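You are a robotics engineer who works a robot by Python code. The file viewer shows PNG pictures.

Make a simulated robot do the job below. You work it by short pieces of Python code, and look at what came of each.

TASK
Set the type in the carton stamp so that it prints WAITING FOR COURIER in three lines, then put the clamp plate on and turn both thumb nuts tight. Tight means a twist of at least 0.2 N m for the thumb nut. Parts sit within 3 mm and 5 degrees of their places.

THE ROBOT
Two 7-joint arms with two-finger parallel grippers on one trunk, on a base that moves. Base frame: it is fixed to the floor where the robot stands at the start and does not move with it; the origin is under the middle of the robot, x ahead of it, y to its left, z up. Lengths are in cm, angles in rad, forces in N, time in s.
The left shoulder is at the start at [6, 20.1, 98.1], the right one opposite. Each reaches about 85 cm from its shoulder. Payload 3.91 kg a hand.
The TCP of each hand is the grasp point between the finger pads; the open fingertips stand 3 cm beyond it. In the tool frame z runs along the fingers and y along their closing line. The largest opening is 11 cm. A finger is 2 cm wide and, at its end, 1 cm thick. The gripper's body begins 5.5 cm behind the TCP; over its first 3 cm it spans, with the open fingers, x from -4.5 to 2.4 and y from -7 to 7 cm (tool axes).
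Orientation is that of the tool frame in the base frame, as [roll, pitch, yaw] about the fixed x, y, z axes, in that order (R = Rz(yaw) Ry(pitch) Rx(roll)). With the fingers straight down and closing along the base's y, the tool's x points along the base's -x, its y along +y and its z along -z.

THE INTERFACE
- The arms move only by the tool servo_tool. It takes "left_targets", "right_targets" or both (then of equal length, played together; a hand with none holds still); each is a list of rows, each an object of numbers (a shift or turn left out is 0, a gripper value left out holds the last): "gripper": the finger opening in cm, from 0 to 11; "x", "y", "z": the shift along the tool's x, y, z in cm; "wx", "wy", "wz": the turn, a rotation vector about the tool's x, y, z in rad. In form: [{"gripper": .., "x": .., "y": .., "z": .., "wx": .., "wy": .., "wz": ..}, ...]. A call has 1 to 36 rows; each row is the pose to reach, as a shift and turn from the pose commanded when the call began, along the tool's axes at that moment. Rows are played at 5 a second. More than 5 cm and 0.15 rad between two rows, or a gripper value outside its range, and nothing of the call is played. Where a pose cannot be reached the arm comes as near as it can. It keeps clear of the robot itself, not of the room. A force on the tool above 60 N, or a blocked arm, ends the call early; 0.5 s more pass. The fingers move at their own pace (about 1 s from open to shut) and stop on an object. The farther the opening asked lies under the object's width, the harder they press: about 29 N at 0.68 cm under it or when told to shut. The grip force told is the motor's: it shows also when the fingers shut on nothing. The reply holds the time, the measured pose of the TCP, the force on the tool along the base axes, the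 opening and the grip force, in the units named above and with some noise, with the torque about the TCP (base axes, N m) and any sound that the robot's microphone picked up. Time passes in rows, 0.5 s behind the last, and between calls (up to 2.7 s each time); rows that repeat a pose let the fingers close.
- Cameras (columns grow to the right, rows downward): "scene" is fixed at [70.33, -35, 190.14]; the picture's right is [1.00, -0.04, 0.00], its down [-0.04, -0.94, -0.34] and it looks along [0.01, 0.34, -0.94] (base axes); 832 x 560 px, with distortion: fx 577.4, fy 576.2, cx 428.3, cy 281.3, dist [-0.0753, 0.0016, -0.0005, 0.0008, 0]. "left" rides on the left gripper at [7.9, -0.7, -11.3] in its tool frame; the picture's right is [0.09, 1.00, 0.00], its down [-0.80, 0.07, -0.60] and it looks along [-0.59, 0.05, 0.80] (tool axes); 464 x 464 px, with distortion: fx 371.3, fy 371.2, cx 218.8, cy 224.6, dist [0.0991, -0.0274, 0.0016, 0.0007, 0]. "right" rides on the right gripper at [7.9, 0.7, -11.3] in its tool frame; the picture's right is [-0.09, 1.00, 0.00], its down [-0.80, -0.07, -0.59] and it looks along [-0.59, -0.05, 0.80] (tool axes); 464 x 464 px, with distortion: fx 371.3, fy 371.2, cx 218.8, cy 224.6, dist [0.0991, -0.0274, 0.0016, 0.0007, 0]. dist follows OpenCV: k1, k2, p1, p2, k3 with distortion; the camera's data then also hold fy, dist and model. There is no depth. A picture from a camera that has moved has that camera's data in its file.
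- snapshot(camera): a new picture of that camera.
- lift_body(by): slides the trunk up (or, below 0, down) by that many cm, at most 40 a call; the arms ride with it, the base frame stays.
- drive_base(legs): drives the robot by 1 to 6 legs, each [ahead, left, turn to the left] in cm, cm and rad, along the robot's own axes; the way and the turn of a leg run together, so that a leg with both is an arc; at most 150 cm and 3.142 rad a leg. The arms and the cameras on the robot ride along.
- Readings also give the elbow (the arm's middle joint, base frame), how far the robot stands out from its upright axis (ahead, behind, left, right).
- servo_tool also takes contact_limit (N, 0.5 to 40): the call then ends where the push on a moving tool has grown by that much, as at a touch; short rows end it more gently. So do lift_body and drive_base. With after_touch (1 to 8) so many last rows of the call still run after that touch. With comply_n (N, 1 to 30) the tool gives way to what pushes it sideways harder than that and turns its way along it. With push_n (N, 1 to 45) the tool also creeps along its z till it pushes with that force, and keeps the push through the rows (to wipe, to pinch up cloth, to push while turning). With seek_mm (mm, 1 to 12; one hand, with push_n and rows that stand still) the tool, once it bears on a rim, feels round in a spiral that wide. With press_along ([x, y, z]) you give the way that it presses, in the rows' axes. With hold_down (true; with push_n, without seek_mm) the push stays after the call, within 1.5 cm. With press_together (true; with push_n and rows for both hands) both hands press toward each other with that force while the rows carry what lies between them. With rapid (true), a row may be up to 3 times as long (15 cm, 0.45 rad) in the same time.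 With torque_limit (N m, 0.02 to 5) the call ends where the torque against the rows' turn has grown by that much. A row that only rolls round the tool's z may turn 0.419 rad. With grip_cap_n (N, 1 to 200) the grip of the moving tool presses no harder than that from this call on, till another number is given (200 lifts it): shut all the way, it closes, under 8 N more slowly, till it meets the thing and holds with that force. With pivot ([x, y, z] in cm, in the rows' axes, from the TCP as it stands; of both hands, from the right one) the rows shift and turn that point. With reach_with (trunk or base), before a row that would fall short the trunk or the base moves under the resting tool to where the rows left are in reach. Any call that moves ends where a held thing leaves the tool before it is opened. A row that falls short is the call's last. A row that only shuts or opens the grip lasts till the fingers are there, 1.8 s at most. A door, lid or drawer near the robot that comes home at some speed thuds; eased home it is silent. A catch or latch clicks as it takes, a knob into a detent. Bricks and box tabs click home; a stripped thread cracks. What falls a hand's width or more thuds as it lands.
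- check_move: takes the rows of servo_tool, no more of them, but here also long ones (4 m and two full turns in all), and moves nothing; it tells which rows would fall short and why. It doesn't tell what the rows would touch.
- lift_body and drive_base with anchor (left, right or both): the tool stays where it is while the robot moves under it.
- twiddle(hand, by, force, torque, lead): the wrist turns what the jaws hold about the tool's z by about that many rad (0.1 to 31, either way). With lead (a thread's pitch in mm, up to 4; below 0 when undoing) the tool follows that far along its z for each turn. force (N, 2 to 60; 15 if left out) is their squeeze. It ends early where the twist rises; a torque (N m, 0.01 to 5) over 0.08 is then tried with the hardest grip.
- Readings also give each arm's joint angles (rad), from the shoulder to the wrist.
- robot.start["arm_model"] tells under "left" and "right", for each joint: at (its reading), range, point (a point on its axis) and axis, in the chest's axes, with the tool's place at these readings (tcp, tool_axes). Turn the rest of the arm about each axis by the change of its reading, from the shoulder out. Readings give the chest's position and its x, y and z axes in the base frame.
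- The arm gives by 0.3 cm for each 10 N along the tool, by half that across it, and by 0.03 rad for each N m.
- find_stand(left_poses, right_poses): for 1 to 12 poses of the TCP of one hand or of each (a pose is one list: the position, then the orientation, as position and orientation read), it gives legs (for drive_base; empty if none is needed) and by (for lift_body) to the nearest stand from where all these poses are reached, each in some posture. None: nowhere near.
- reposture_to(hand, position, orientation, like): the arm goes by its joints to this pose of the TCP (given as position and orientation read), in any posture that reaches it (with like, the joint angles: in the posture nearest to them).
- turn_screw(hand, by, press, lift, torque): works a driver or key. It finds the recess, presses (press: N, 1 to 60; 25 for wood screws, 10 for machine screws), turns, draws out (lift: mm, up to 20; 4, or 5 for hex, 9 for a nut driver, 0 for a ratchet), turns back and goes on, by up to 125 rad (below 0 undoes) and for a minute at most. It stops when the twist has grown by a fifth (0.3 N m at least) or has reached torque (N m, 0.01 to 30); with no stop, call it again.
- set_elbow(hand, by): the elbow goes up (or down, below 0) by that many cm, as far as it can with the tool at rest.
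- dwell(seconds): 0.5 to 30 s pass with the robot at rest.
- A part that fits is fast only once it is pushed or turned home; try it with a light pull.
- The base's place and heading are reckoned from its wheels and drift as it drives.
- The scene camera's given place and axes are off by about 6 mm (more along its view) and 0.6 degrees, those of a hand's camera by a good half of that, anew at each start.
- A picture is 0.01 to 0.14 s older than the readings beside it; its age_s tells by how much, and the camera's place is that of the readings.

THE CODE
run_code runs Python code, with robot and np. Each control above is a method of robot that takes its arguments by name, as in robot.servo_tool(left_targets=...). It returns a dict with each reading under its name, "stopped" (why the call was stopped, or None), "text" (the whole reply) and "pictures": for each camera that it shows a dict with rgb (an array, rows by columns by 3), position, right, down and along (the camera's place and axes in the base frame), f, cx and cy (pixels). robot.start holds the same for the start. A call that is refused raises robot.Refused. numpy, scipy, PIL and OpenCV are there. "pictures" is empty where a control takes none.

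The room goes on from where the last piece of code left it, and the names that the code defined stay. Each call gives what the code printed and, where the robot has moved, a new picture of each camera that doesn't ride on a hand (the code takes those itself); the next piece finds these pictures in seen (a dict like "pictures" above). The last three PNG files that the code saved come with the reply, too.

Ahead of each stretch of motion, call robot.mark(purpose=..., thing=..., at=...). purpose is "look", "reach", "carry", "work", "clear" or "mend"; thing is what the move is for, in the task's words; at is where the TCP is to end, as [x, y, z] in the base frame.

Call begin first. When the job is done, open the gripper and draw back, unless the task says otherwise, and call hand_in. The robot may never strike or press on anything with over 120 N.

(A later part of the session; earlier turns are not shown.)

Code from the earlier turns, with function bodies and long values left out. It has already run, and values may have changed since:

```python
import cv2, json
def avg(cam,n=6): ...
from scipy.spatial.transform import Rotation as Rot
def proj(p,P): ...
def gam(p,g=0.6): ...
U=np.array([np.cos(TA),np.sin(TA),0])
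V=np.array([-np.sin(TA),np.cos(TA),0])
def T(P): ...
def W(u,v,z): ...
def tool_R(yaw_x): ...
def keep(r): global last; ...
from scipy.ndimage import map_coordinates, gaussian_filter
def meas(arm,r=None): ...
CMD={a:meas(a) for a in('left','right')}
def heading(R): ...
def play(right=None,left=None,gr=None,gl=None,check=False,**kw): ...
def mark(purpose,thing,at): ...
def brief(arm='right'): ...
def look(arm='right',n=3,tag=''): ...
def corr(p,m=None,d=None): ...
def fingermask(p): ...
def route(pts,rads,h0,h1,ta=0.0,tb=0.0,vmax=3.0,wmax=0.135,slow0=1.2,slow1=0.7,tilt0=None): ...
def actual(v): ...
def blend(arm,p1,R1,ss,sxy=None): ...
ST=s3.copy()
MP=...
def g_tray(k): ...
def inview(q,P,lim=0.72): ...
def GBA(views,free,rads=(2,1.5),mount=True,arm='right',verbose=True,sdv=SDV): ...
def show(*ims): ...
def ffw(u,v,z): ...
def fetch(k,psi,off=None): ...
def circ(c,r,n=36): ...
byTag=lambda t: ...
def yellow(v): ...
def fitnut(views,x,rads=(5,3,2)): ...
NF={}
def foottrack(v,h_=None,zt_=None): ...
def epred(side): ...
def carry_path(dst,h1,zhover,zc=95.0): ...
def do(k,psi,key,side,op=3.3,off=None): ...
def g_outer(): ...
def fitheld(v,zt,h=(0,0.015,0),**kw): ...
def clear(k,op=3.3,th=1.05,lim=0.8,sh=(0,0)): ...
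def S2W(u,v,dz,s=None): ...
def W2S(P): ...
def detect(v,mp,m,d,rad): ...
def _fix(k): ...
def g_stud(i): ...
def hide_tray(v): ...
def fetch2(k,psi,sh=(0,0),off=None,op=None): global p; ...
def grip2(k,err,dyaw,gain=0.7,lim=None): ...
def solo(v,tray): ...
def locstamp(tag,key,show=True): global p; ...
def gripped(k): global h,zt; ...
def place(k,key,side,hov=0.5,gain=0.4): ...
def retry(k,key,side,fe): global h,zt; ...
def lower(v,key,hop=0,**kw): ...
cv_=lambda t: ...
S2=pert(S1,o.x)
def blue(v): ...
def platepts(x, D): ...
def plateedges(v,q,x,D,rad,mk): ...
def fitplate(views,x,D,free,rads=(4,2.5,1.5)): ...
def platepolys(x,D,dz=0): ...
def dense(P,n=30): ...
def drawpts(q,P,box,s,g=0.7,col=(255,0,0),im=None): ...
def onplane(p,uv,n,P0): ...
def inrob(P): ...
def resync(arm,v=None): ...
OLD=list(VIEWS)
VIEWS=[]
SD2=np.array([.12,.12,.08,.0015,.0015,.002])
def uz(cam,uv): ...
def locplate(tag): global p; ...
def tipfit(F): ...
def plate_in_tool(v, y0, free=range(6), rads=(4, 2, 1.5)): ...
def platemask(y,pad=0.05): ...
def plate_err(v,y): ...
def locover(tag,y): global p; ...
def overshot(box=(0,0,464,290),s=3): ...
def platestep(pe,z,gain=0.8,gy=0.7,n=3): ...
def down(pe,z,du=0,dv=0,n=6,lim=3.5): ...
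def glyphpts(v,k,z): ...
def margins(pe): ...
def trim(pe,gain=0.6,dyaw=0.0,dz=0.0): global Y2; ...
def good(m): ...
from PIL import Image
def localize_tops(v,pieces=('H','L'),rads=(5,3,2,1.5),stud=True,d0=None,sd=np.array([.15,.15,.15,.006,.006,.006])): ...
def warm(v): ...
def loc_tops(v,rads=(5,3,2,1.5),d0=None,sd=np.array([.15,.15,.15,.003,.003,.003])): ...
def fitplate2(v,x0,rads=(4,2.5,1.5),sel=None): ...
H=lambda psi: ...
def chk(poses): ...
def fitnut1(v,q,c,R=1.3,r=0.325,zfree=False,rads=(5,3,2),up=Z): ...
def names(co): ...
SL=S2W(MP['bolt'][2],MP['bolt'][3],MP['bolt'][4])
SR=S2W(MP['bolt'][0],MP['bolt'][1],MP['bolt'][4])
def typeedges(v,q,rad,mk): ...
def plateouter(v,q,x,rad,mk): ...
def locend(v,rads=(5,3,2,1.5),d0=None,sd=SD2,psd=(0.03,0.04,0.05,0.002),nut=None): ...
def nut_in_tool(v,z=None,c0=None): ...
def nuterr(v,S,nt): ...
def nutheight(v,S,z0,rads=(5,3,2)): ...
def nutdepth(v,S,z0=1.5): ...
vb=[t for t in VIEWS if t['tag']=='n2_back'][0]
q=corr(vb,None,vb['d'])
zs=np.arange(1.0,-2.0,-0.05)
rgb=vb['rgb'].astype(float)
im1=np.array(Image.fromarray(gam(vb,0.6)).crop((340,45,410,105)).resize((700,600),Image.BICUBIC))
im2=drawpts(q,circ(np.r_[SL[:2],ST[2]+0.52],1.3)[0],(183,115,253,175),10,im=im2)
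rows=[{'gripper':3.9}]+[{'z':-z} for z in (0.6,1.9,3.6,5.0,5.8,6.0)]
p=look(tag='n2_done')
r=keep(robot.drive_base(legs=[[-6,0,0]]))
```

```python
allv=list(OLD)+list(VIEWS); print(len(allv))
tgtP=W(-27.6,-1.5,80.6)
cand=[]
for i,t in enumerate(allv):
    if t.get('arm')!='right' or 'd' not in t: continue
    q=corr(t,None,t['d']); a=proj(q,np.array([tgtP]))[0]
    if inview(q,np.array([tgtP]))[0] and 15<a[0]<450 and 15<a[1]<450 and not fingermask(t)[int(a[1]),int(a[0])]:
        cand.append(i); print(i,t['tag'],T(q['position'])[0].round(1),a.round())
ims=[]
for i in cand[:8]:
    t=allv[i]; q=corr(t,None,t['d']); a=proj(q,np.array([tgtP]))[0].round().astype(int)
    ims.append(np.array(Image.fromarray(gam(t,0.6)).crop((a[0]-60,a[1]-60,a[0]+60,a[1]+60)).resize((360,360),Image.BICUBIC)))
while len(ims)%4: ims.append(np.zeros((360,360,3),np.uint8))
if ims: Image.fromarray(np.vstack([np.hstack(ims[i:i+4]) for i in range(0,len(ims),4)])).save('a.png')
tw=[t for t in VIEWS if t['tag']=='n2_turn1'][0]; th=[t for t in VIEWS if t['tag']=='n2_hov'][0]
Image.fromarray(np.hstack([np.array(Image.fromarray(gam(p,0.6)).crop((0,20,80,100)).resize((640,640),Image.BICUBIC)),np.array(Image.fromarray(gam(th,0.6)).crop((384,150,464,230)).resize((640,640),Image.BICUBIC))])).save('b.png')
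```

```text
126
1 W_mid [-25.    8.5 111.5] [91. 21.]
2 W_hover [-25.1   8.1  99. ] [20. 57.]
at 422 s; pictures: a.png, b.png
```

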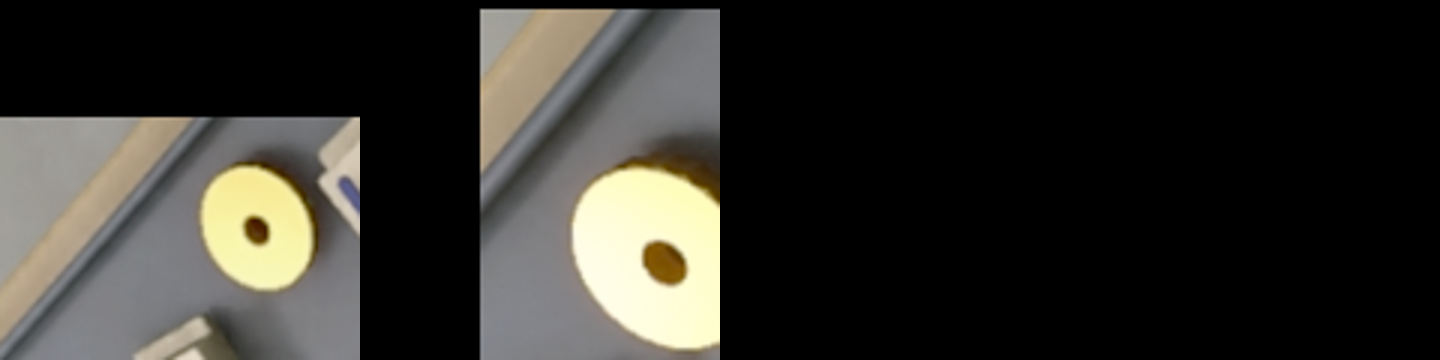

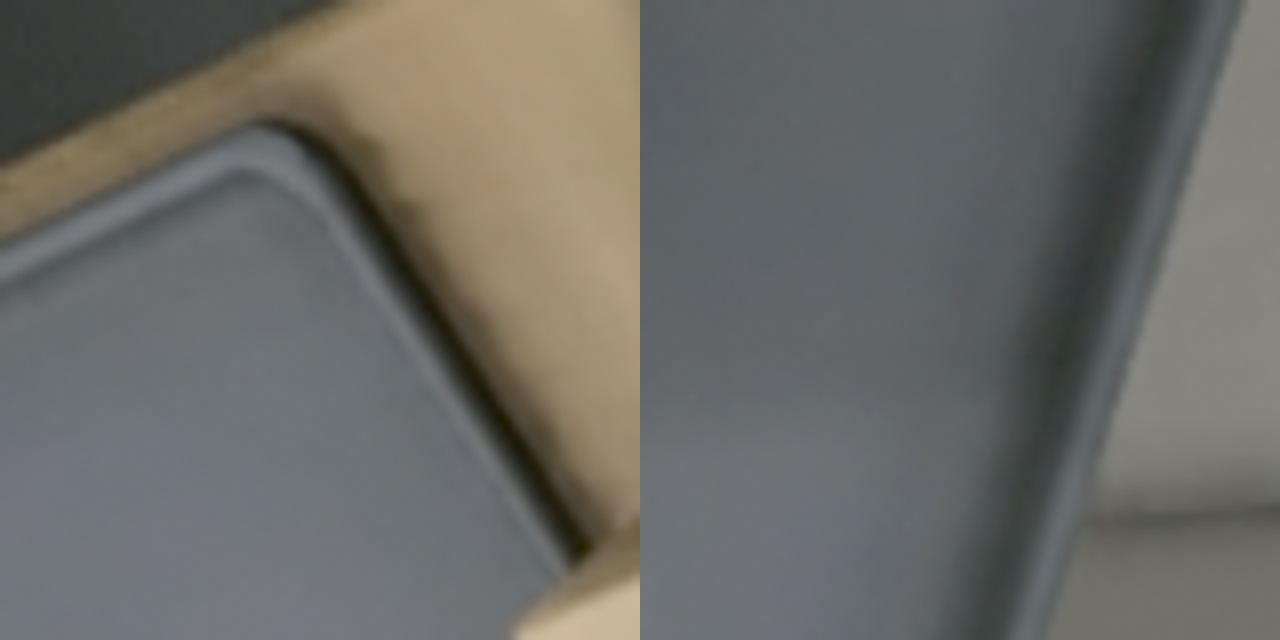

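```python
def rect_view(t,us,vs,z):
    q=corr(t,None,t.get('d')); uu,vv=np.meshgrid(us,vs); P=np.array([W(a,b,z) for a,b in zip(uu.ravel(),vv.ravel())]); a=proj(q,P); ok=inview(q,P)
    g=np.stack([map_coordinates(t['rgb'][...,k].astype(float),[a[:,1],a[:,0]],order=1) for k in range(3)],1)
    ai=np.clip(a.round().astype(int),0,463); ok&=~fingermask(t)[ai[:,1],ai[:,0]]&(a.min(1)>0)&(a.max(1)<463)
    g[~ok]=np.nan; return g.reshape(len(vs),len(us),3)
# far lip: profile across u, in views from both sides
us=np.arange(-12.5,-8.5,0.04); rows_=[]; info=[]
for i,t in enumerate(allv):
    if t.get('arm')!='right' or 'd' not in t: continue
    cT=T(corr(t,None,t['d'])['position'])[0]
    g=rect_view(t,us,np.arange(-9,13,1.0),80.9)
    good=~np.isnan(g).any((1,2))
    if good.sum()>=3: info.append((cT[0],cT[2],i,t['tag'],np.nanmedian(g[good],0)))
info.sort(key=lambda a:(a[0]+10.5)/(a[1]-81))
print([(a[3],round((a[0]+10.5)/(a[1]-81),2)) for a in info])
im=np.stack([a[4] for a in info]); im=(255*(im/255)**0.6).astype(np.uint8)
Image.fromarray(im).resize((len(us)*10,len(info)*max(8,800//len(info))),Image.NEAREST).save('a.png')
```

```text
[('W_hover', np.float64(-0.81)), ('E_grip', np.float64(-0.8)), ('E_hover', np.float64(-0.72)), ('T_grip', np.float64(-0.59)), ('W_mid', np.float64(-0.48)), ('start', np.float64(-0.35)), ('A_grip', np.float64(-0.3)), ('F_grip', np.float64(-0.26)), ('C_grip', np.float64(-0.22)), ('O1_over', np.float64(0.24)), ('C_left', np.float64(0.24)), ('O1_left', np.float64(0.24)), ('U_left', np.float64(0.25)), ('C_over', np.float64(0.26)), ('U_over', np.float64(0.26)), ('C_in', np.float64(0.26)), ('C_in', np.float64(0.26)), ('U_in', np.float64(0.26)), ('U_in', np.float64(0.26)), ('C_in', np.float64(0.26)), ('U_in', np.float64(0.26)), ('O1_in', np.float64(0.26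)), ('O1_in', np.float64(0.27)), ('C_in', np.float64(0.27)), ('U_in', np.float64(0.27)), ('I1_left', np.float64(0.29)), ('E_left', np.float64(0.3)), ('R3_left', np.float64(0.3)), ('R1_left', np.float64(0.3)), ('E_over', np.float64(0.31)), ('E_over', np.float64(0.31)), ('R1_over', np.float64(0.31)), ('I1_over', np.float64(0.31)), ('R3_over', np.float64(0.31)), ('I1_in', np.float64(0.31)), ('I1_in', np.float64(0.32)), ('E_in', np.float64(0.32)), ('E_in', np.float64(0.32)), ('R3_in', np.float64(0.32)), ('I1_in', np.float64(0.33)), ('R1_in', np.float64(0.33)), ('I1_in', np.float64(0.33)), ('plateup', np.float64(0.4)), ('O2_left', np.float64(0.43)), ('n2_over2', np.float64(0.44)), ('n2_over', np.float64(0.44)), ('n2_over3', np.float64(0.45)), ('P_drive', np.float64(0.45)), ('O2_over', np.float64(0.46)), ('n2_on', np.float64(0.46)), ('O2_in', np.float64(0.48)), ('R2_left', np.float64(0.49)), ('F_left', np.float64(0.5)), ('P_over', np.float64(0.51)), ('P_over3', np.float64(0.51)), ('P_over2', np.float64(0.51)), ('F_over', np.float64(0.51)), ('P_in', np.float64(0.51)), ('P_trim', np.float64(0.51)), ('P_rel', np.float64(0.51)), ('P_trim', np.float64(0.51)), ('P_over4', np.float64(0.52)), ('R2_over', np.float64(0.52)), ('P_in6', np.float64(0.52)), ('P_in2', np.float64(0.52)), ('P_in5', np.float64(0.52)), ('P_in3', np.float64(0.52)), ('P_in4', np.float64(0.52)), ('R2_in', np.float64(0.54)), ('F_in', np.float64(0.54)), ('n2_back', np.float64(0.6)), ('n2_t3', np.float64(0.62)), ('A_left', np.float64(0.64)), ('I2_left', np.float64(0.68)), ('N_left', np.float64(0.69)), ('I2_in', np.float64(0.72)), ('N_over', np.float64(0.73)), ('I2_over', np.float64(0.73)), ('N_in', np.float64(0.76))]
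at 422 s; pictures: a.png
```

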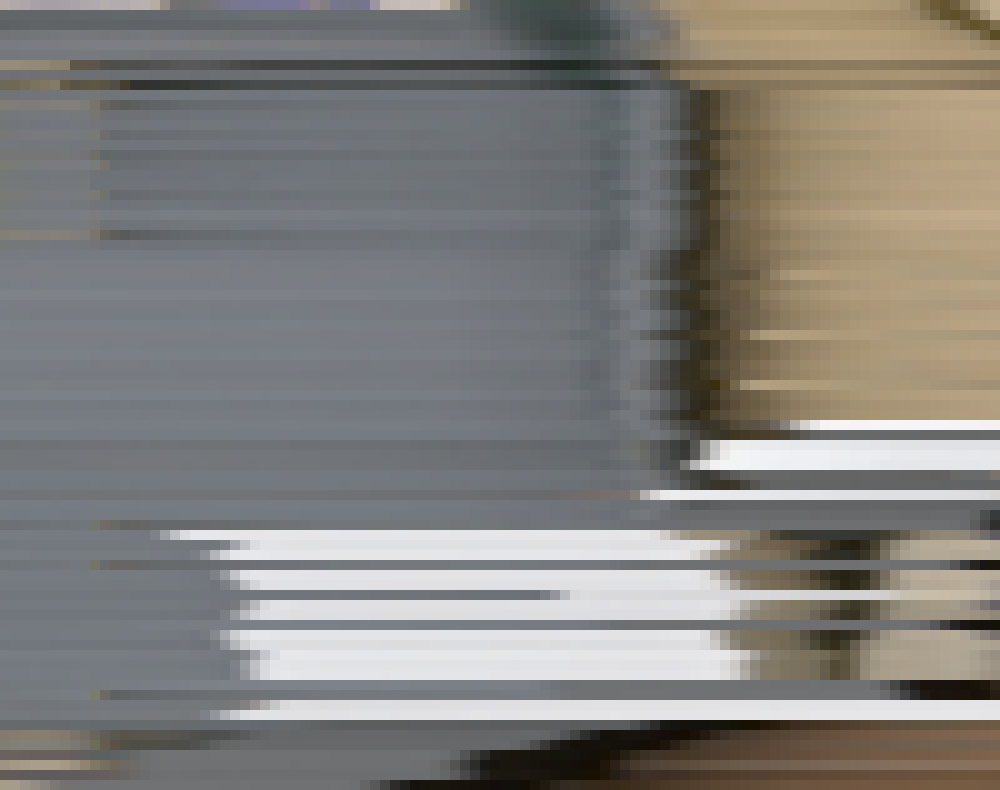

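```python
us=np.arange(-30,-21.5,0.0125*2); vs=np.arange(5,-4.5,-0.025)
def rect_fast(t,q,us,vs,z):
    uu,vv=np.meshgrid(us,vs); P=W(0,0,z)+uu.reshape(-1,1)*U+vv.reshape(-1,1)*V; a=proj(q,P)
    g=np.stack([map_coordinates(t['rgb'][...,k].astype(float),[a[:,1],a[:,0]],order=3) for k in range(3)],1).clip(0,255)
    return (255*(g.reshape(len(vs),len(us),3)/255)**0.6).astype(np.uint8)
ims=[]
s=avg('scene',6)
for t,q in ((allv[1],corr(allv[1],None,allv[1]['d'])),(allv[2],corr(allv[2],None,allv[2]['d'])),(s,S2)):
    im=np.ascontiguousarray(cv2.resize(rect_fast(t,q,us,vs,80.9),None,fx=1.4,fy=1.4))
    for u in np.arange(-29,-22,1.0):
        for v_ in np.arange(-4,5,1.0): cv2.circle(im,(int((u+30)/0.025*1.4),int((5-v_)/0.025*1.4)),1,(255,0,0),-1)
    ims.append(im)
show(*ims)
for t in allv[1:3]:
    g=rect_view(t,np.arange(-29,-27,0.05),np.arange(-1.5,1.0,0.25),80.9); print(' '.join('%.2f:%d'%(u,c) for u,c in zip(np.arange(-29,-27,0.05),np.nanmean(g,0)[:,2]) if c==c))
print(T(NF['n1'][:3]))
print(fitnut([allv[1],allv[2]],NF['n1']))
```

```text
-29.00:98 -28.95:92 -28.90:85 -28.85:83 -28.80:82 -28.75:87 -28.70:89 -28.65:88 -28.60:86 -28.55:85 -28.50:83 -28.45:81 -28.40:79 -28.35:77 -28.30:77 -28.25:80 -28.20:76 -28.15:64 -28.10:64 -28.05:75 -28.00:75 -27.95:57 -27.90:36 -27.85:23 -27.80:24 -27.75:30 -27.70:36 -27.65:43 -27.60:52 -27.55:61 -27.50:66 -27.45:68 -27.40:70 -27.35:71 -27.30:71 -27.25:71 -27.20:68 -27.15:64 -27.10:61 -27.05:66
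-29.00:111 -28.95:110 -28.90:109 -28.85:103 -28.80:82 -28.75:79 -28.70:85 -28.65:88 -28.60:85 -28.55:83 -28.50:82 -28.45:81 -28.40:80 -28.35:79 -28.30:77 -28.25:77 -28.20:79 -28.15:58 -28.10:69 -28.05:85 -28.00:80 -27.95:56 -27.90:35 -27.85:18 -27.80:18 -27.75:25 -27.70:32 -27.65:39 -27.60:49 -27.55:60 -27.50:67 -27.45:70 -27.40:72 -27.35:73 -27.30:74 -27.25:75 -27.20:74 -27.15:70 -27.10:72 -27.05:90
[[-25.7615  -0.5907  81.4465]]
(array([ 44.532 , -10.8914,  81.4956,   1.3031,   0.318 ]), 110, np.float64(0.1199940398548884))
at 422 s; pictures: a.png
```

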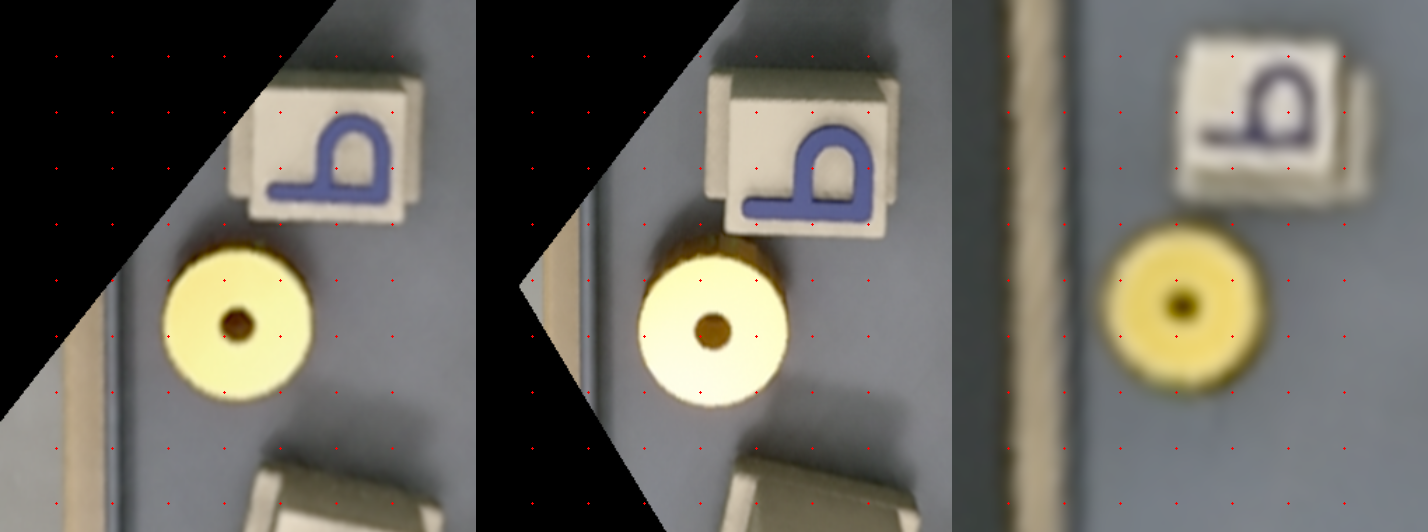

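```python
NF['n1']=np.array([44.532,-10.891,81.49,1.3,0.32]); n1=NF['n1'][:3].copy()
# the robot's commanded pose: last commanded orientation is near the measured one
p0,R0=CMD['right']
hov=np.r_[n1[:2],86.2]+ffw(-0.15,-0.03,0)
ps=route([p0,np.r_[hov[:2],94.5],hov],[(10,6.5)],heading(R0),H(-100),ta=0,tb=2.5)
E=Rot.from_matrix(R0@tool_R(heading(R0)).T).as_rotvec(); print(E)
ps=[(a,Rot.from_rotvec(E*max(0,1-(i+1)/5)).as_matrix()@b) for i,(a,b) in enumerate(ps)]
print(len(ps)); chk(ps+[(hov-[0,0,2.3],ps[-1][1])])
mark('reach','thumb nut',np.r_[n1[:2],84.0])
r=play(ps,gr=[3.9]*len(ps)); brief()
p=look(tag='n1_hov'); p['pieces']=['P','D','L']
Image.fromarray(gam(p,0.8)).crop((0,0,464,300)).resize((1392,900),Image.LANCZOS).save('a.png')
```

```text
[0.0121 0.0018 0.    ]
13
every row is in reach
right t 426.0 T [-25.4   -0.66  86.14] psi -100.2 err [ 0.22 -0.02 -0.06] [-0.0007 -0.0046 -0.004 ] F [0.8, -0.2, -0.2] grip 3.85 0.0 q [-0.812, 0.67, -0.684, 2.34, 0.182, 0.333, 1.801] stopped None
at 426 s; pictures: scene, a.png
```

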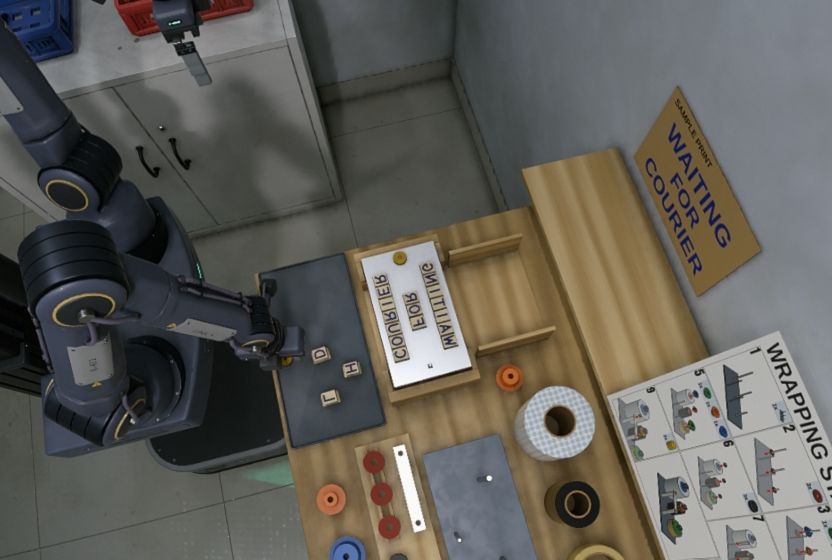

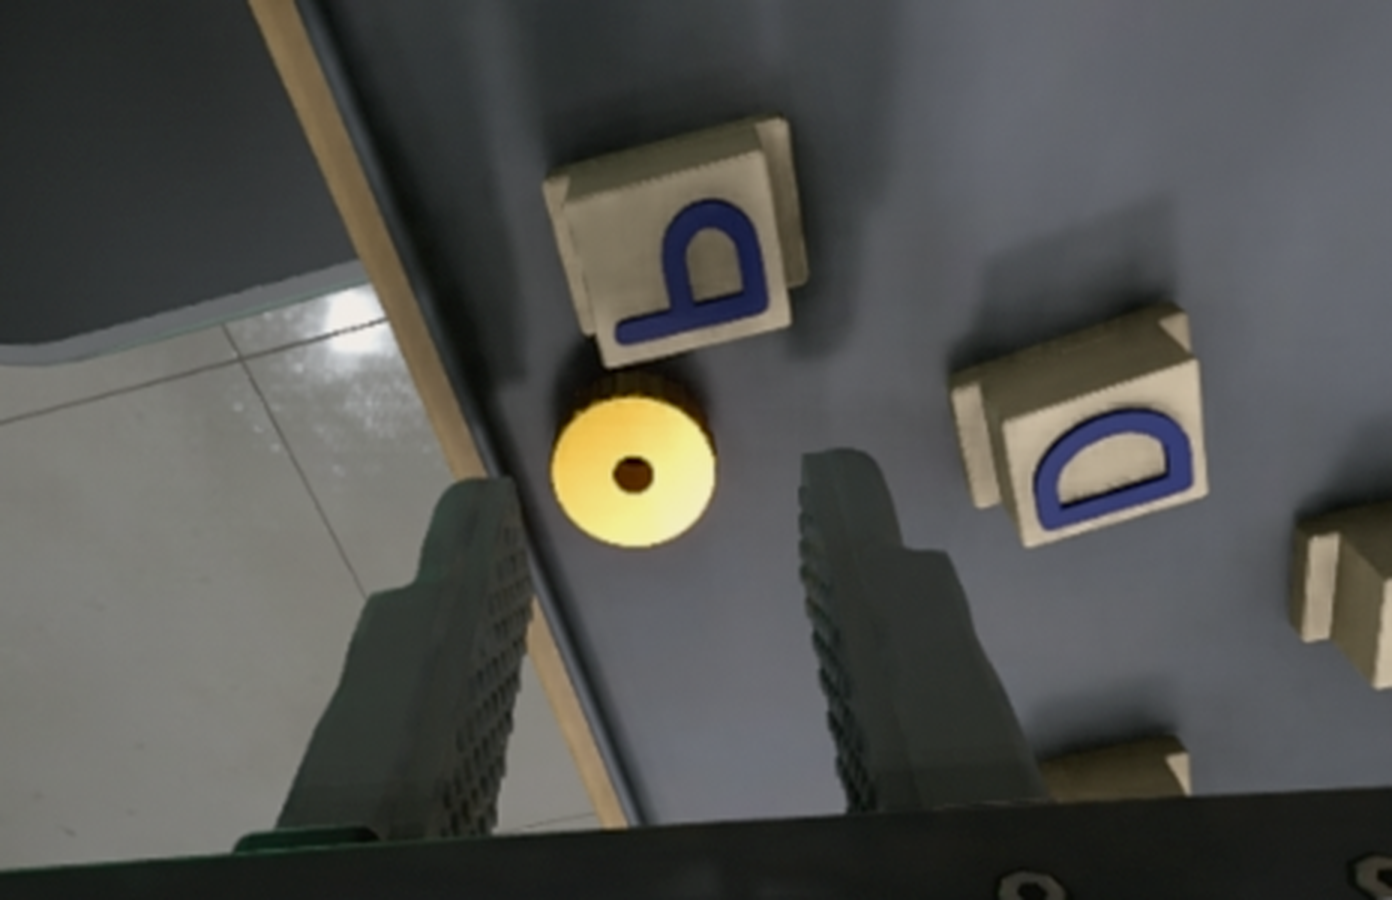

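```python
GBA([p],[],rads=(9,5,2.5,1.5),mount=False,verbose=True,sdv=np.array([.3,.3,.1,.0015,.0015,.004]))
q=corr(p,None,p['d']); c1,R_,rr,a,b,m=fitnut1(p,q,n1); pa,Rt=actual(p); print(c1,R_,rr,a,b,m,'in tool',Rt.T@(c1-pa),pa,T(c1)-T(pa),Rot.from_matrix(Rt@tool_R(heading(Rt)).T).as_rotvec())
print(fitnut([allv[1],allv[2],p,th],NF['n1']))
box=(130,30,420,200)
im=drawpts(q,np.vstack([circ(c1,R_)[0],circ(c1,rr)[0],circ(c1-[0,0,1.0],R_)[0]]+[g_tray(k)[1](MP)[0] for k in 'PD']+[np.array([W(-27.92,v_,80.9) for v_ in np.arange(-3,6,0.5)])]),box,5,g=0.6); show(im)
```

```text
n1_hov [-0.009 -0.109 -0.048 -0.     0.     0.   ] {'top': (52, 0.1)}
[ 44.5342 -10.8953  81.49  ] 1.3010003396945613 0.32001167227250543 36 36 0.11923600393659002 in tool [ 0.052  -0.442   4.6922] [ 44.9596 -10.9082  86.184 ] [[-0.411   0.1102 -4.694 ]] [-0.0029 -0.004   0.    ]
(array([ 44.5326, -10.9119,  81.4543,   1.3003,   0.3205]), 190, np.float64(0.12029210431163775))
at 426 s; pictures: a.png
```

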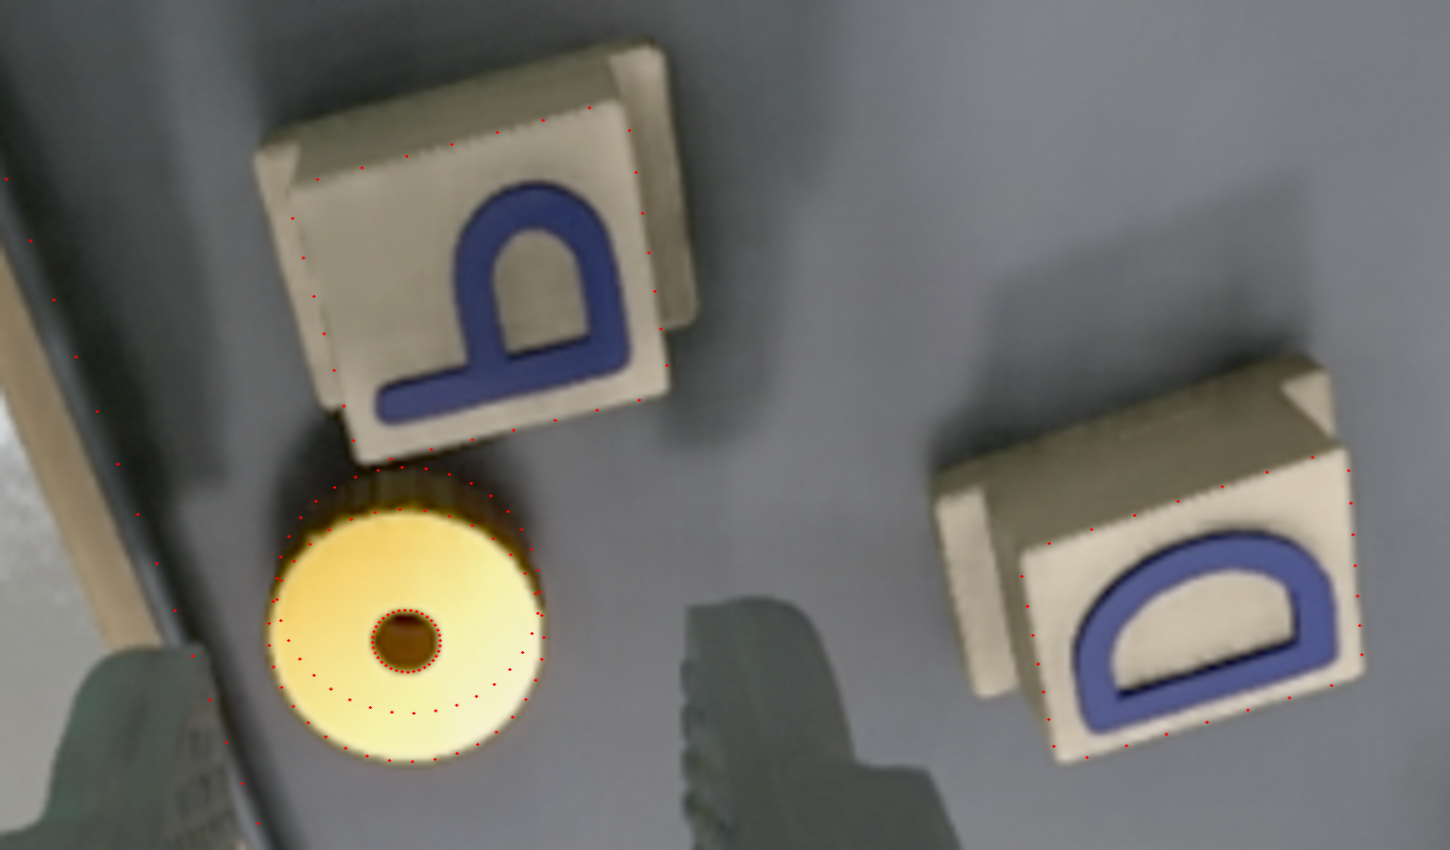

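```python
pc,Rcm=CMD['right']
tgt=pc+np.r_[(c1-pa)[:2]*np.array([0.75,1]),84.0-pa[2]]
ps=blend('right',tgt,Rcm,[0.25,0.55,0.8,0.95,1,1],sxy=[0.5,0.9,1,1,1,1])
mark('reach','thumb nut',tgt)
r=play(ps,gr=[3.85,3.85,3.85,3.5,3.5,3.5],contact_limit=3); brief()
p=look(tag='n1_low'); p['pieces']=['P','D']; p['d']=VIEWS[-2]['d'].copy(); GBA([p],[],rads=(6,3,1.5),mount=False,verbose=True,sdv=SD2)
q=corr(p,None,p['d']); c1[2]=81.46; c1,R_,rr,a,b,m=fitnut1(p,q,c1); pa,Rt=actual(p); print(c1,R_,rr,a,b,m,'in tool',Rt.T@(c1-pa),pa,Rot.from_matrix(Rt@tool_R(heading(Rt)).T).as_rotvec())
Image.fromarray(gam(p,0.8)).crop((0,0,464,300)).resize((1392,900),Image.LANCZOS).save('a.png')
```

```text
right t 427.5 T [-25.73  -0.59  84.03] psi -100.1 err [ 0.2  -0.05  0.01] [-0.0028 -0.0028 -0.002 ] F [0.9, -0.3, -1.4] grip 3.48 0.1 q [-0.738, 0.738, -0.611, 2.349, 0.215, 0.244, 1.782] stopped None
n1_low [ 0.006 -0.036  0.082 -0.     0.     0.002] {'top': (48, 0.1)}
[ 44.532  -10.9152  81.46  ] 1.311941467235693 0.3231673066288901 36 36 0.12444110377236453 in tool [-0.0795 -0.0245  2.5678] [ 44.5453 -10.8228  84.0275] [-0.0045 -0.0026  0.    ]
at 428 s; pictures: scene, a.png
```

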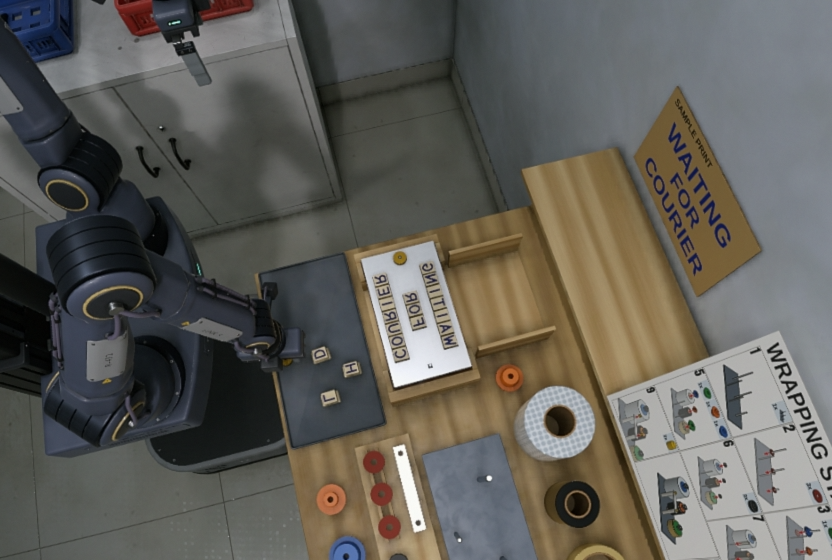

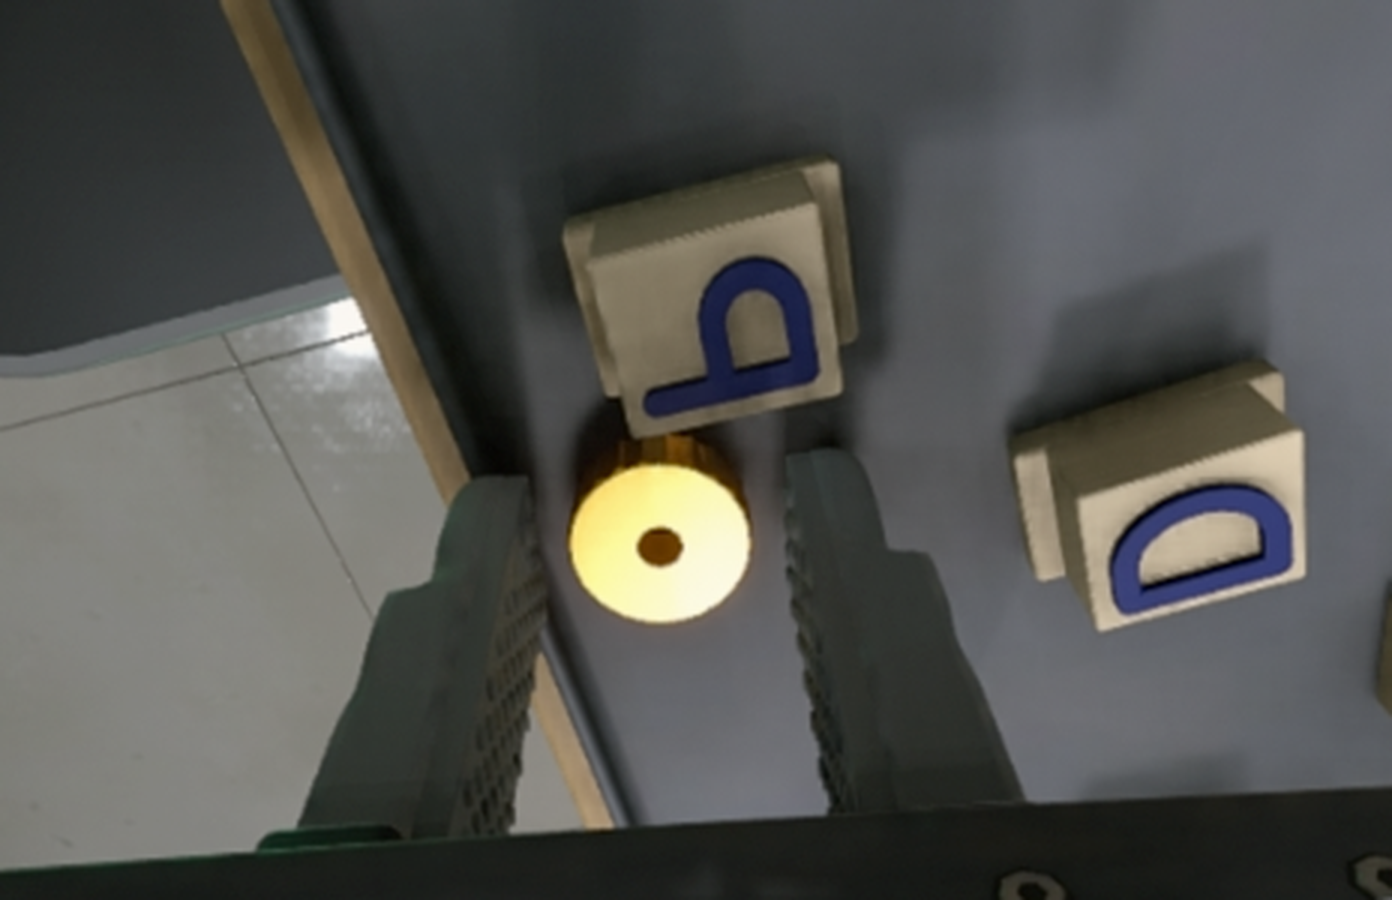

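```python
pc,Rcm=CMD['right']
t1=pc+Rt@np.array([-0.07,-0.01,0.11])
r=play([(t1,Rcm),(t1,Rcm)],gr=[3.15,1.7]); brief()
p=look(tag='n1_grip'); p['pieces']=['P','D']; p['d']=VIEWS[-2]['d'].copy(); GBA([p],[],rads=(4,2.5,1.5),mount=False,verbose=True,sdv=SD2)
p['usemask']=False
q=corr(p,None,p['d']); c1,R_,rr,a,b,m=fitnut1(p,q,c1); pa,Rt=actual(p); NT=Rt.T@(c1-pa); print(c1,R_,rr,a,b,m,'in tool',NT,pa,Rot.from_matrix(Rt@tool_R(heading(Rt)).T).as_rotvec())
box=(170,130,270,230)
im=drawpts(q,np.vstack([circ(c1,R_)[0],circ(c1,rr)[0],circ(c1-[0,0,1.0],R_)[0]]),box,10,g=0.6); show(im)
```

```text
right t 428.4 T [-25.82  -0.55  83.96] psi -100.1 err [0.11 0.05 0.05] [ 0.001  -0.0005 -0.001 ] F [-1.5, 0.8, 5.6] grip 2.43 29.0 q [-0.723, 0.735, -0.602, 2.349, 0.215, 0.241, 1.773] stopped None
n1_grip [ 0.073 -0.058  0.026 -0.    -0.    -0.001] {'top': (49, 0.14)}
[ 44.5189 -10.9148  81.46  ] 1.3047925219587817 0.32333368743426155 36 36 0.13555619969960261 in tool [-0.0478  0.0051  2.4956] [ 44.5156 -10.874   83.9557] [0.0026 0.0018 0.    ]
at 428 s; pictures: scene, a.png
```

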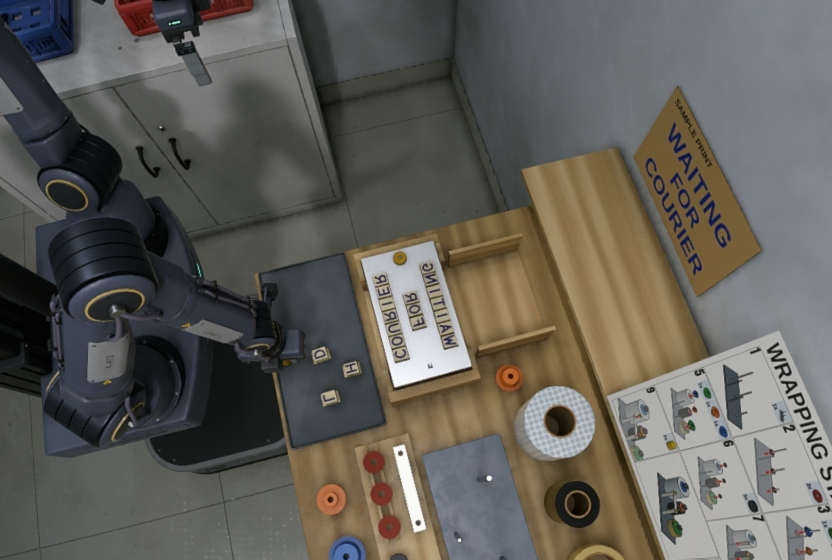

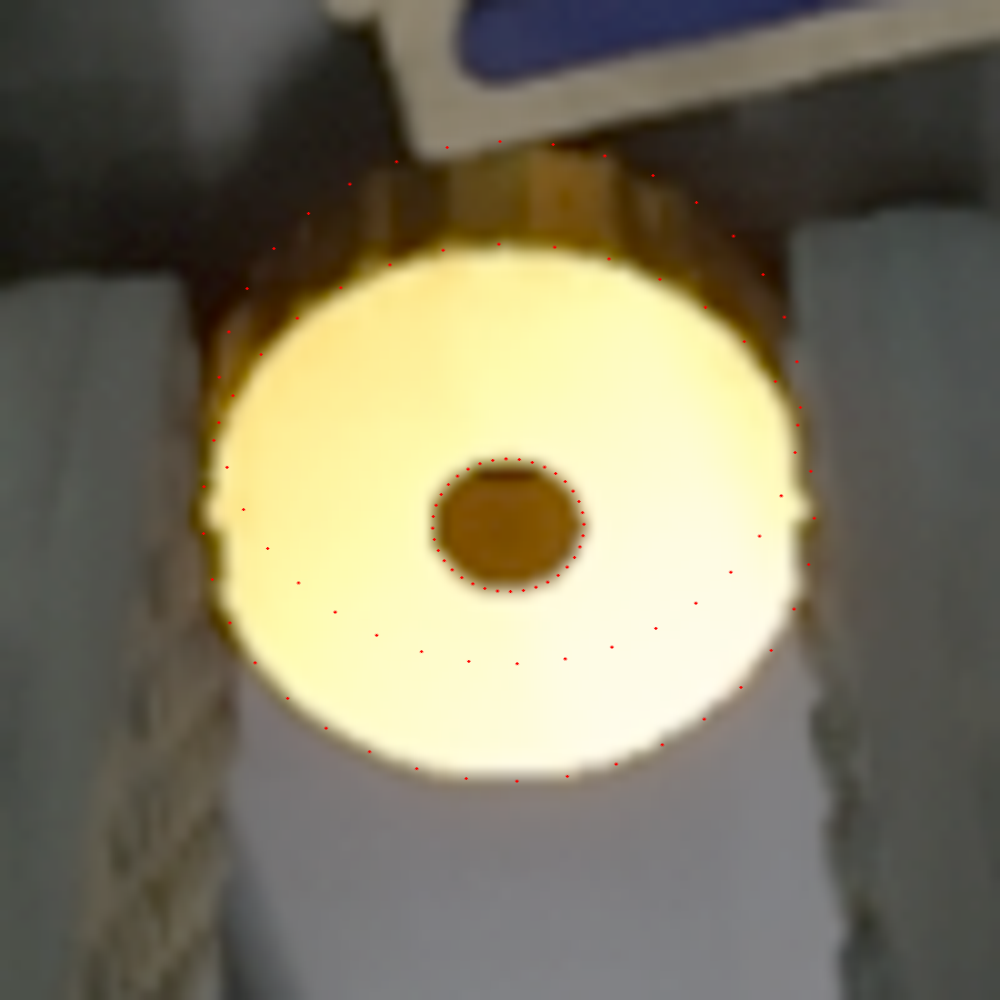

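```python
p0,R0=CMD['right']
hov=SR+np.array([0,0,3.5+0.6])+ffw(-0.18,-0.05,0)
ps=route([p0,np.r_[p0[:2],96.0],np.r_[hov[:2],96.6],hov],[(8.5,9),(5,2.6)],heading(R0),H(30),ta=2.8,tb=1.5,slow0=0.9)
print(len(ps),np.array([T(a)[0] for a,b in ps]).round(1)); chk(ps)
mark('carry','thumb nut',SR+[0,0,3.1])
r=play(ps); brief()
p=look(tag='n1_over'); res=nut_in_tool(p); print(res); NTc=res[0]
print(locend(p,nut=NTc,rads=(7,4,2.5,1.5),sd=np.array([.25,.25,.08,.0015,.0015,.004])))
e=nuterr(p,SR,NTc+[0,0,0.11])
q=corr(p,None,p['d']); im=drawpts(q,p['pts'],(0,0,464,290),3,g=0.8); show(im)
```

```text
22 [[-25.9  -0.6  85.1]
 [-25.9  -0.6  86.8]
 [-25.9  -0.6  89. ]
 [-25.3  -0.8  91.4]
 [-24.4  -1.1  93.3]
 [-23.   -1.6  94.6]
 [-21.5  -2.2  95.5]
 [-19.9  -2.8  95.9]
 [-18.3  -3.4  96.1]
 [-16.7  -4.   96.2]
 [-15.1  -4.6  96.2]
 [-13.5  -5.2  96.3]
 [-11.9  -5.7  96.3]
 [-10.3  -6.3  96.4]
 [ -8.7  -7.   96.4]
 [ -6.9  -7.6  96.4]
 [ -5.1  -8.3  96.5]
 [ -3.   -9.   96.5]
 [ -1.   -9.8  96.2]
 [  0.4 -10.3  95.2]
 [  0.7 -10.4  93.9]
 [  0.7 -10.4  93. ]]
every row is in reach
right t 433.4 T [  1.09 -10.57  93.22] psi 29.7 err [ 0.37 -0.05  0.17] [-0.004  -0.001  -0.0047] F [-0.2, 0.4, -0.1] grip 2.43 28.7 q [-0.119, 0.798, -0.246, 1.297, -0.204, 1.049, -0.469] stopped None
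(array([-0.029 ,  0.005 ,  2.4956]), np.float64(0.32007528807573216), np.int64(12), np.int64(36), np.float64(0.22272148682207357))
(array([-0.0149, -0.024 , -0.066 , -0.0011, -0.0029, -0.0034,  0.0091,  0.0037,  0.0247,  0.0003]), 137, np.int64(4), np.float64(0.14775634055330855))
nut bottom - stud top: u 0.549 v 0.015 z 0.721 tilt [-0.0017 -0.0031 -0.    ]
at 433 s; pictures: scene, a.png
```

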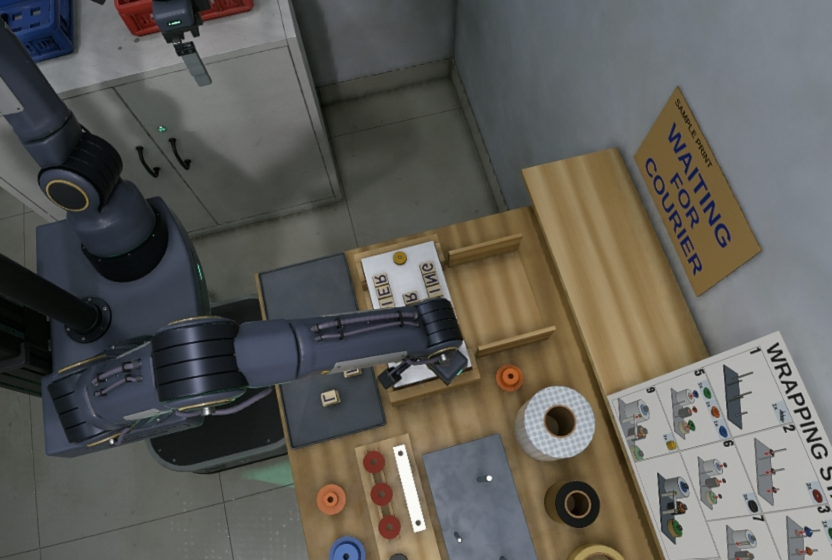

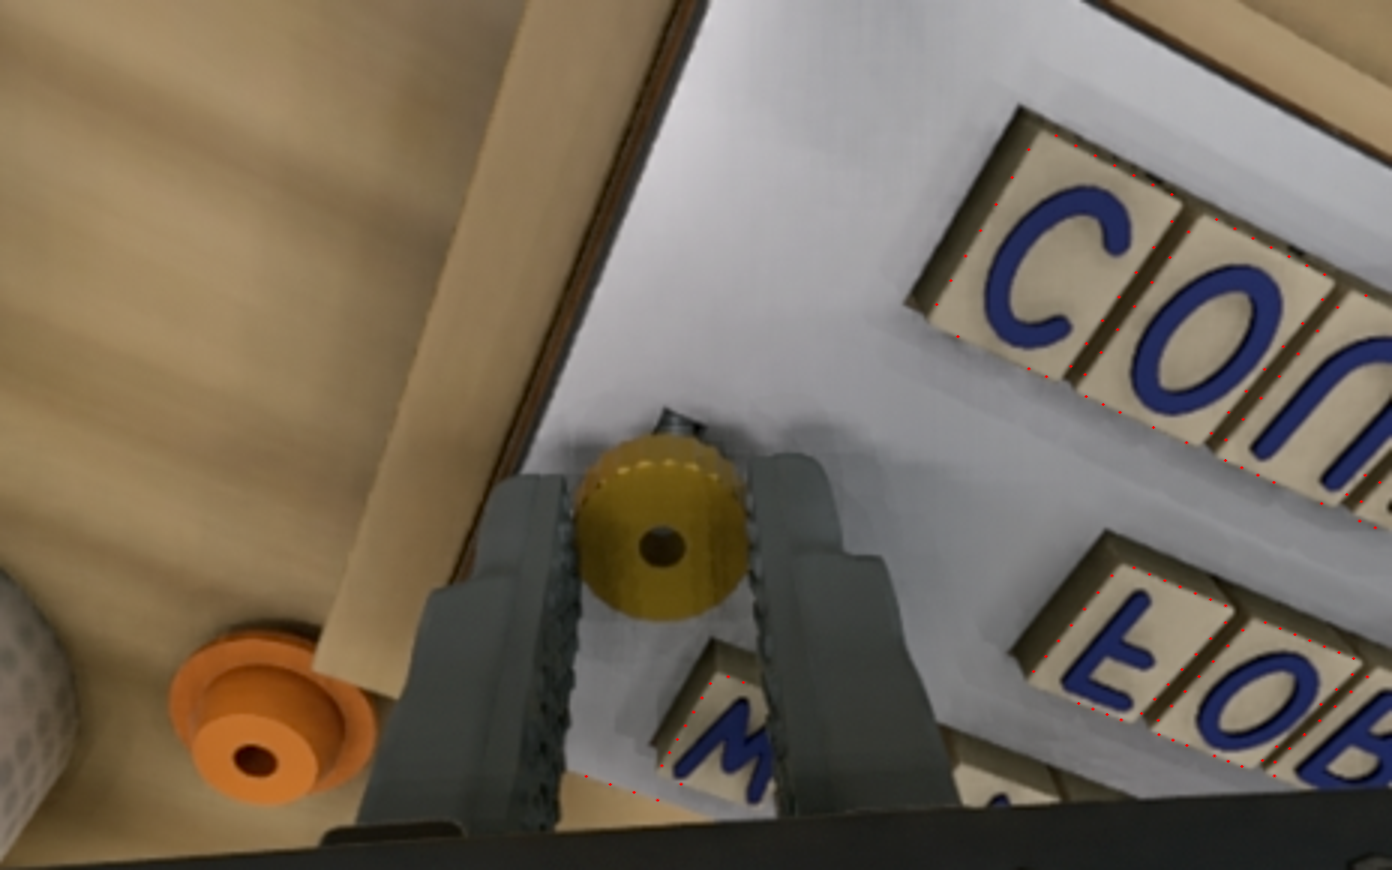

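```python
pc,Rcm=CMD['right']
t1=pc-np.array([e[0],e[1],0])*0.95+np.array([0,0,-0.42])
r=play(blend('right',t1,Rcm,[.4,.9,1,1],sxy=[.55,.95,1,1])); brief()
p=look(tag='n1_over2'); NTc=nut_in_tool(p)[0]; print(NTc,locend(p,nut=NTc,d0=VIEWS[-2]['d'],sd=np.array([.2,.2,.08,.002,.002,.004]))); e=nuterr(p,SR,NTc+[0,0,0.11])
```

```text
right t 434.3 T [  0.55 -10.54  92.6 ] psi 29.7 err [ 0.35 -0.01 -0.03] [-0.004  -0.001  -0.0047] F [-0.3, -1.2, 0.1] grip 2.43 28.8 q [-0.119, 0.791, -0.248, 1.328, -0.208, 1.025, -0.466] stopped None
[-0.0287  0.0032  2.4956] (array([-0.068 , -0.0233, -0.0061, -0.0003, -0.004 , -0.0027,  0.0068,  0.0028,  0.0191,  0.0003]), 126, np.int64(1), np.float64(0.1499953002214064))
nut bottom - stud top: u -0.017 v 0.054 z 0.238 tilt [-0.0032 -0.0054 -0.    ]
at 434 s; pictures: scene
```

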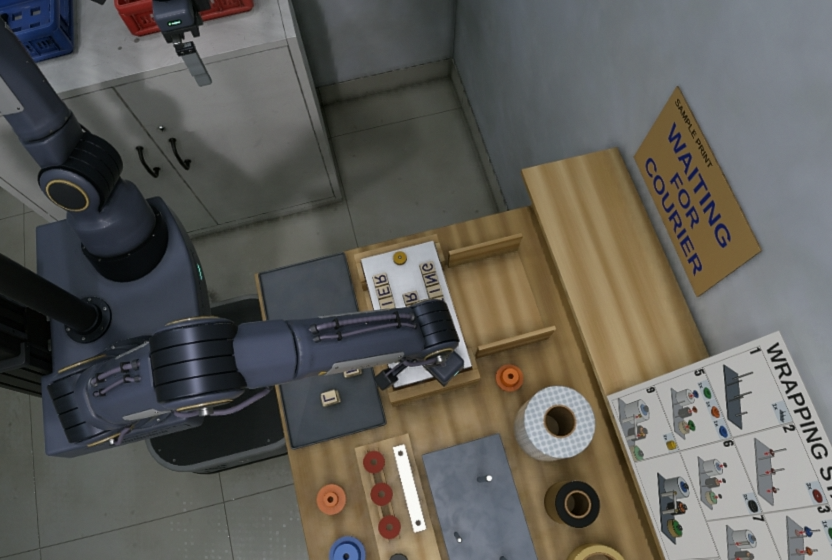

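```python
pc,Rcm=CMD['right']; dxy=-np.array([e[0],e[1],0])*0.8
ps=[(pc+dxy-np.array([0,0,z]),Rcm) for z in (0.15,0.3,0.43,0.55,0.65,0.74,0.83,0.92)]
mark('carry','thumb nut',SR+[0,0,3.0])
r=play(ps,contact_limit=3); brief()
p=look(tag='n1_on'); NTc=nut_in_tool(p)[0]; print(NTc,locend(p,nut=NTc,d0=VIEWS[-2]['d'],sd=np.array([.2,.2,.08,.002,.002,.004]))); e=nuterr(p,SR,NTc+[0,0,0.11])
Image.fromarray(gam(p,0.6)).crop((130,100,310,240)).resize((1260,980),Image.LANCZOS).save('a.png')
```

```text
right t 436.1 T [  0.46 -10.58  92.04] psi 29.7 err [0. 0. 0.] [0. 0. 0.] F [0.4, -1.0, -1.2] grip 2.42 28.2 q [-0.113, 0.803, -0.246, 1.33, -0.208, 1.011, -0.466] stopped stopped in row 7 (right hand): the force on the tool changed by as much as was asked; the commanded pose now lies on the row's line, as far along as the tool got
[-0.0311  0.0052  2.4956] (array([ 0.0481,  0.0959,  0.0266,  0.0001, -0.006 , -0.0063,  0.    ,  0.    ,  0.    ,  0.    ]), 108, np.int64(0), np.float64(0.1381509217401676))
nut bottom - stud top: u -0.006 v -0.024 z -0.472 tilt [-0.0029 -0.0063 -0.    ]
at 436 s; pictures: scene, a.png
```

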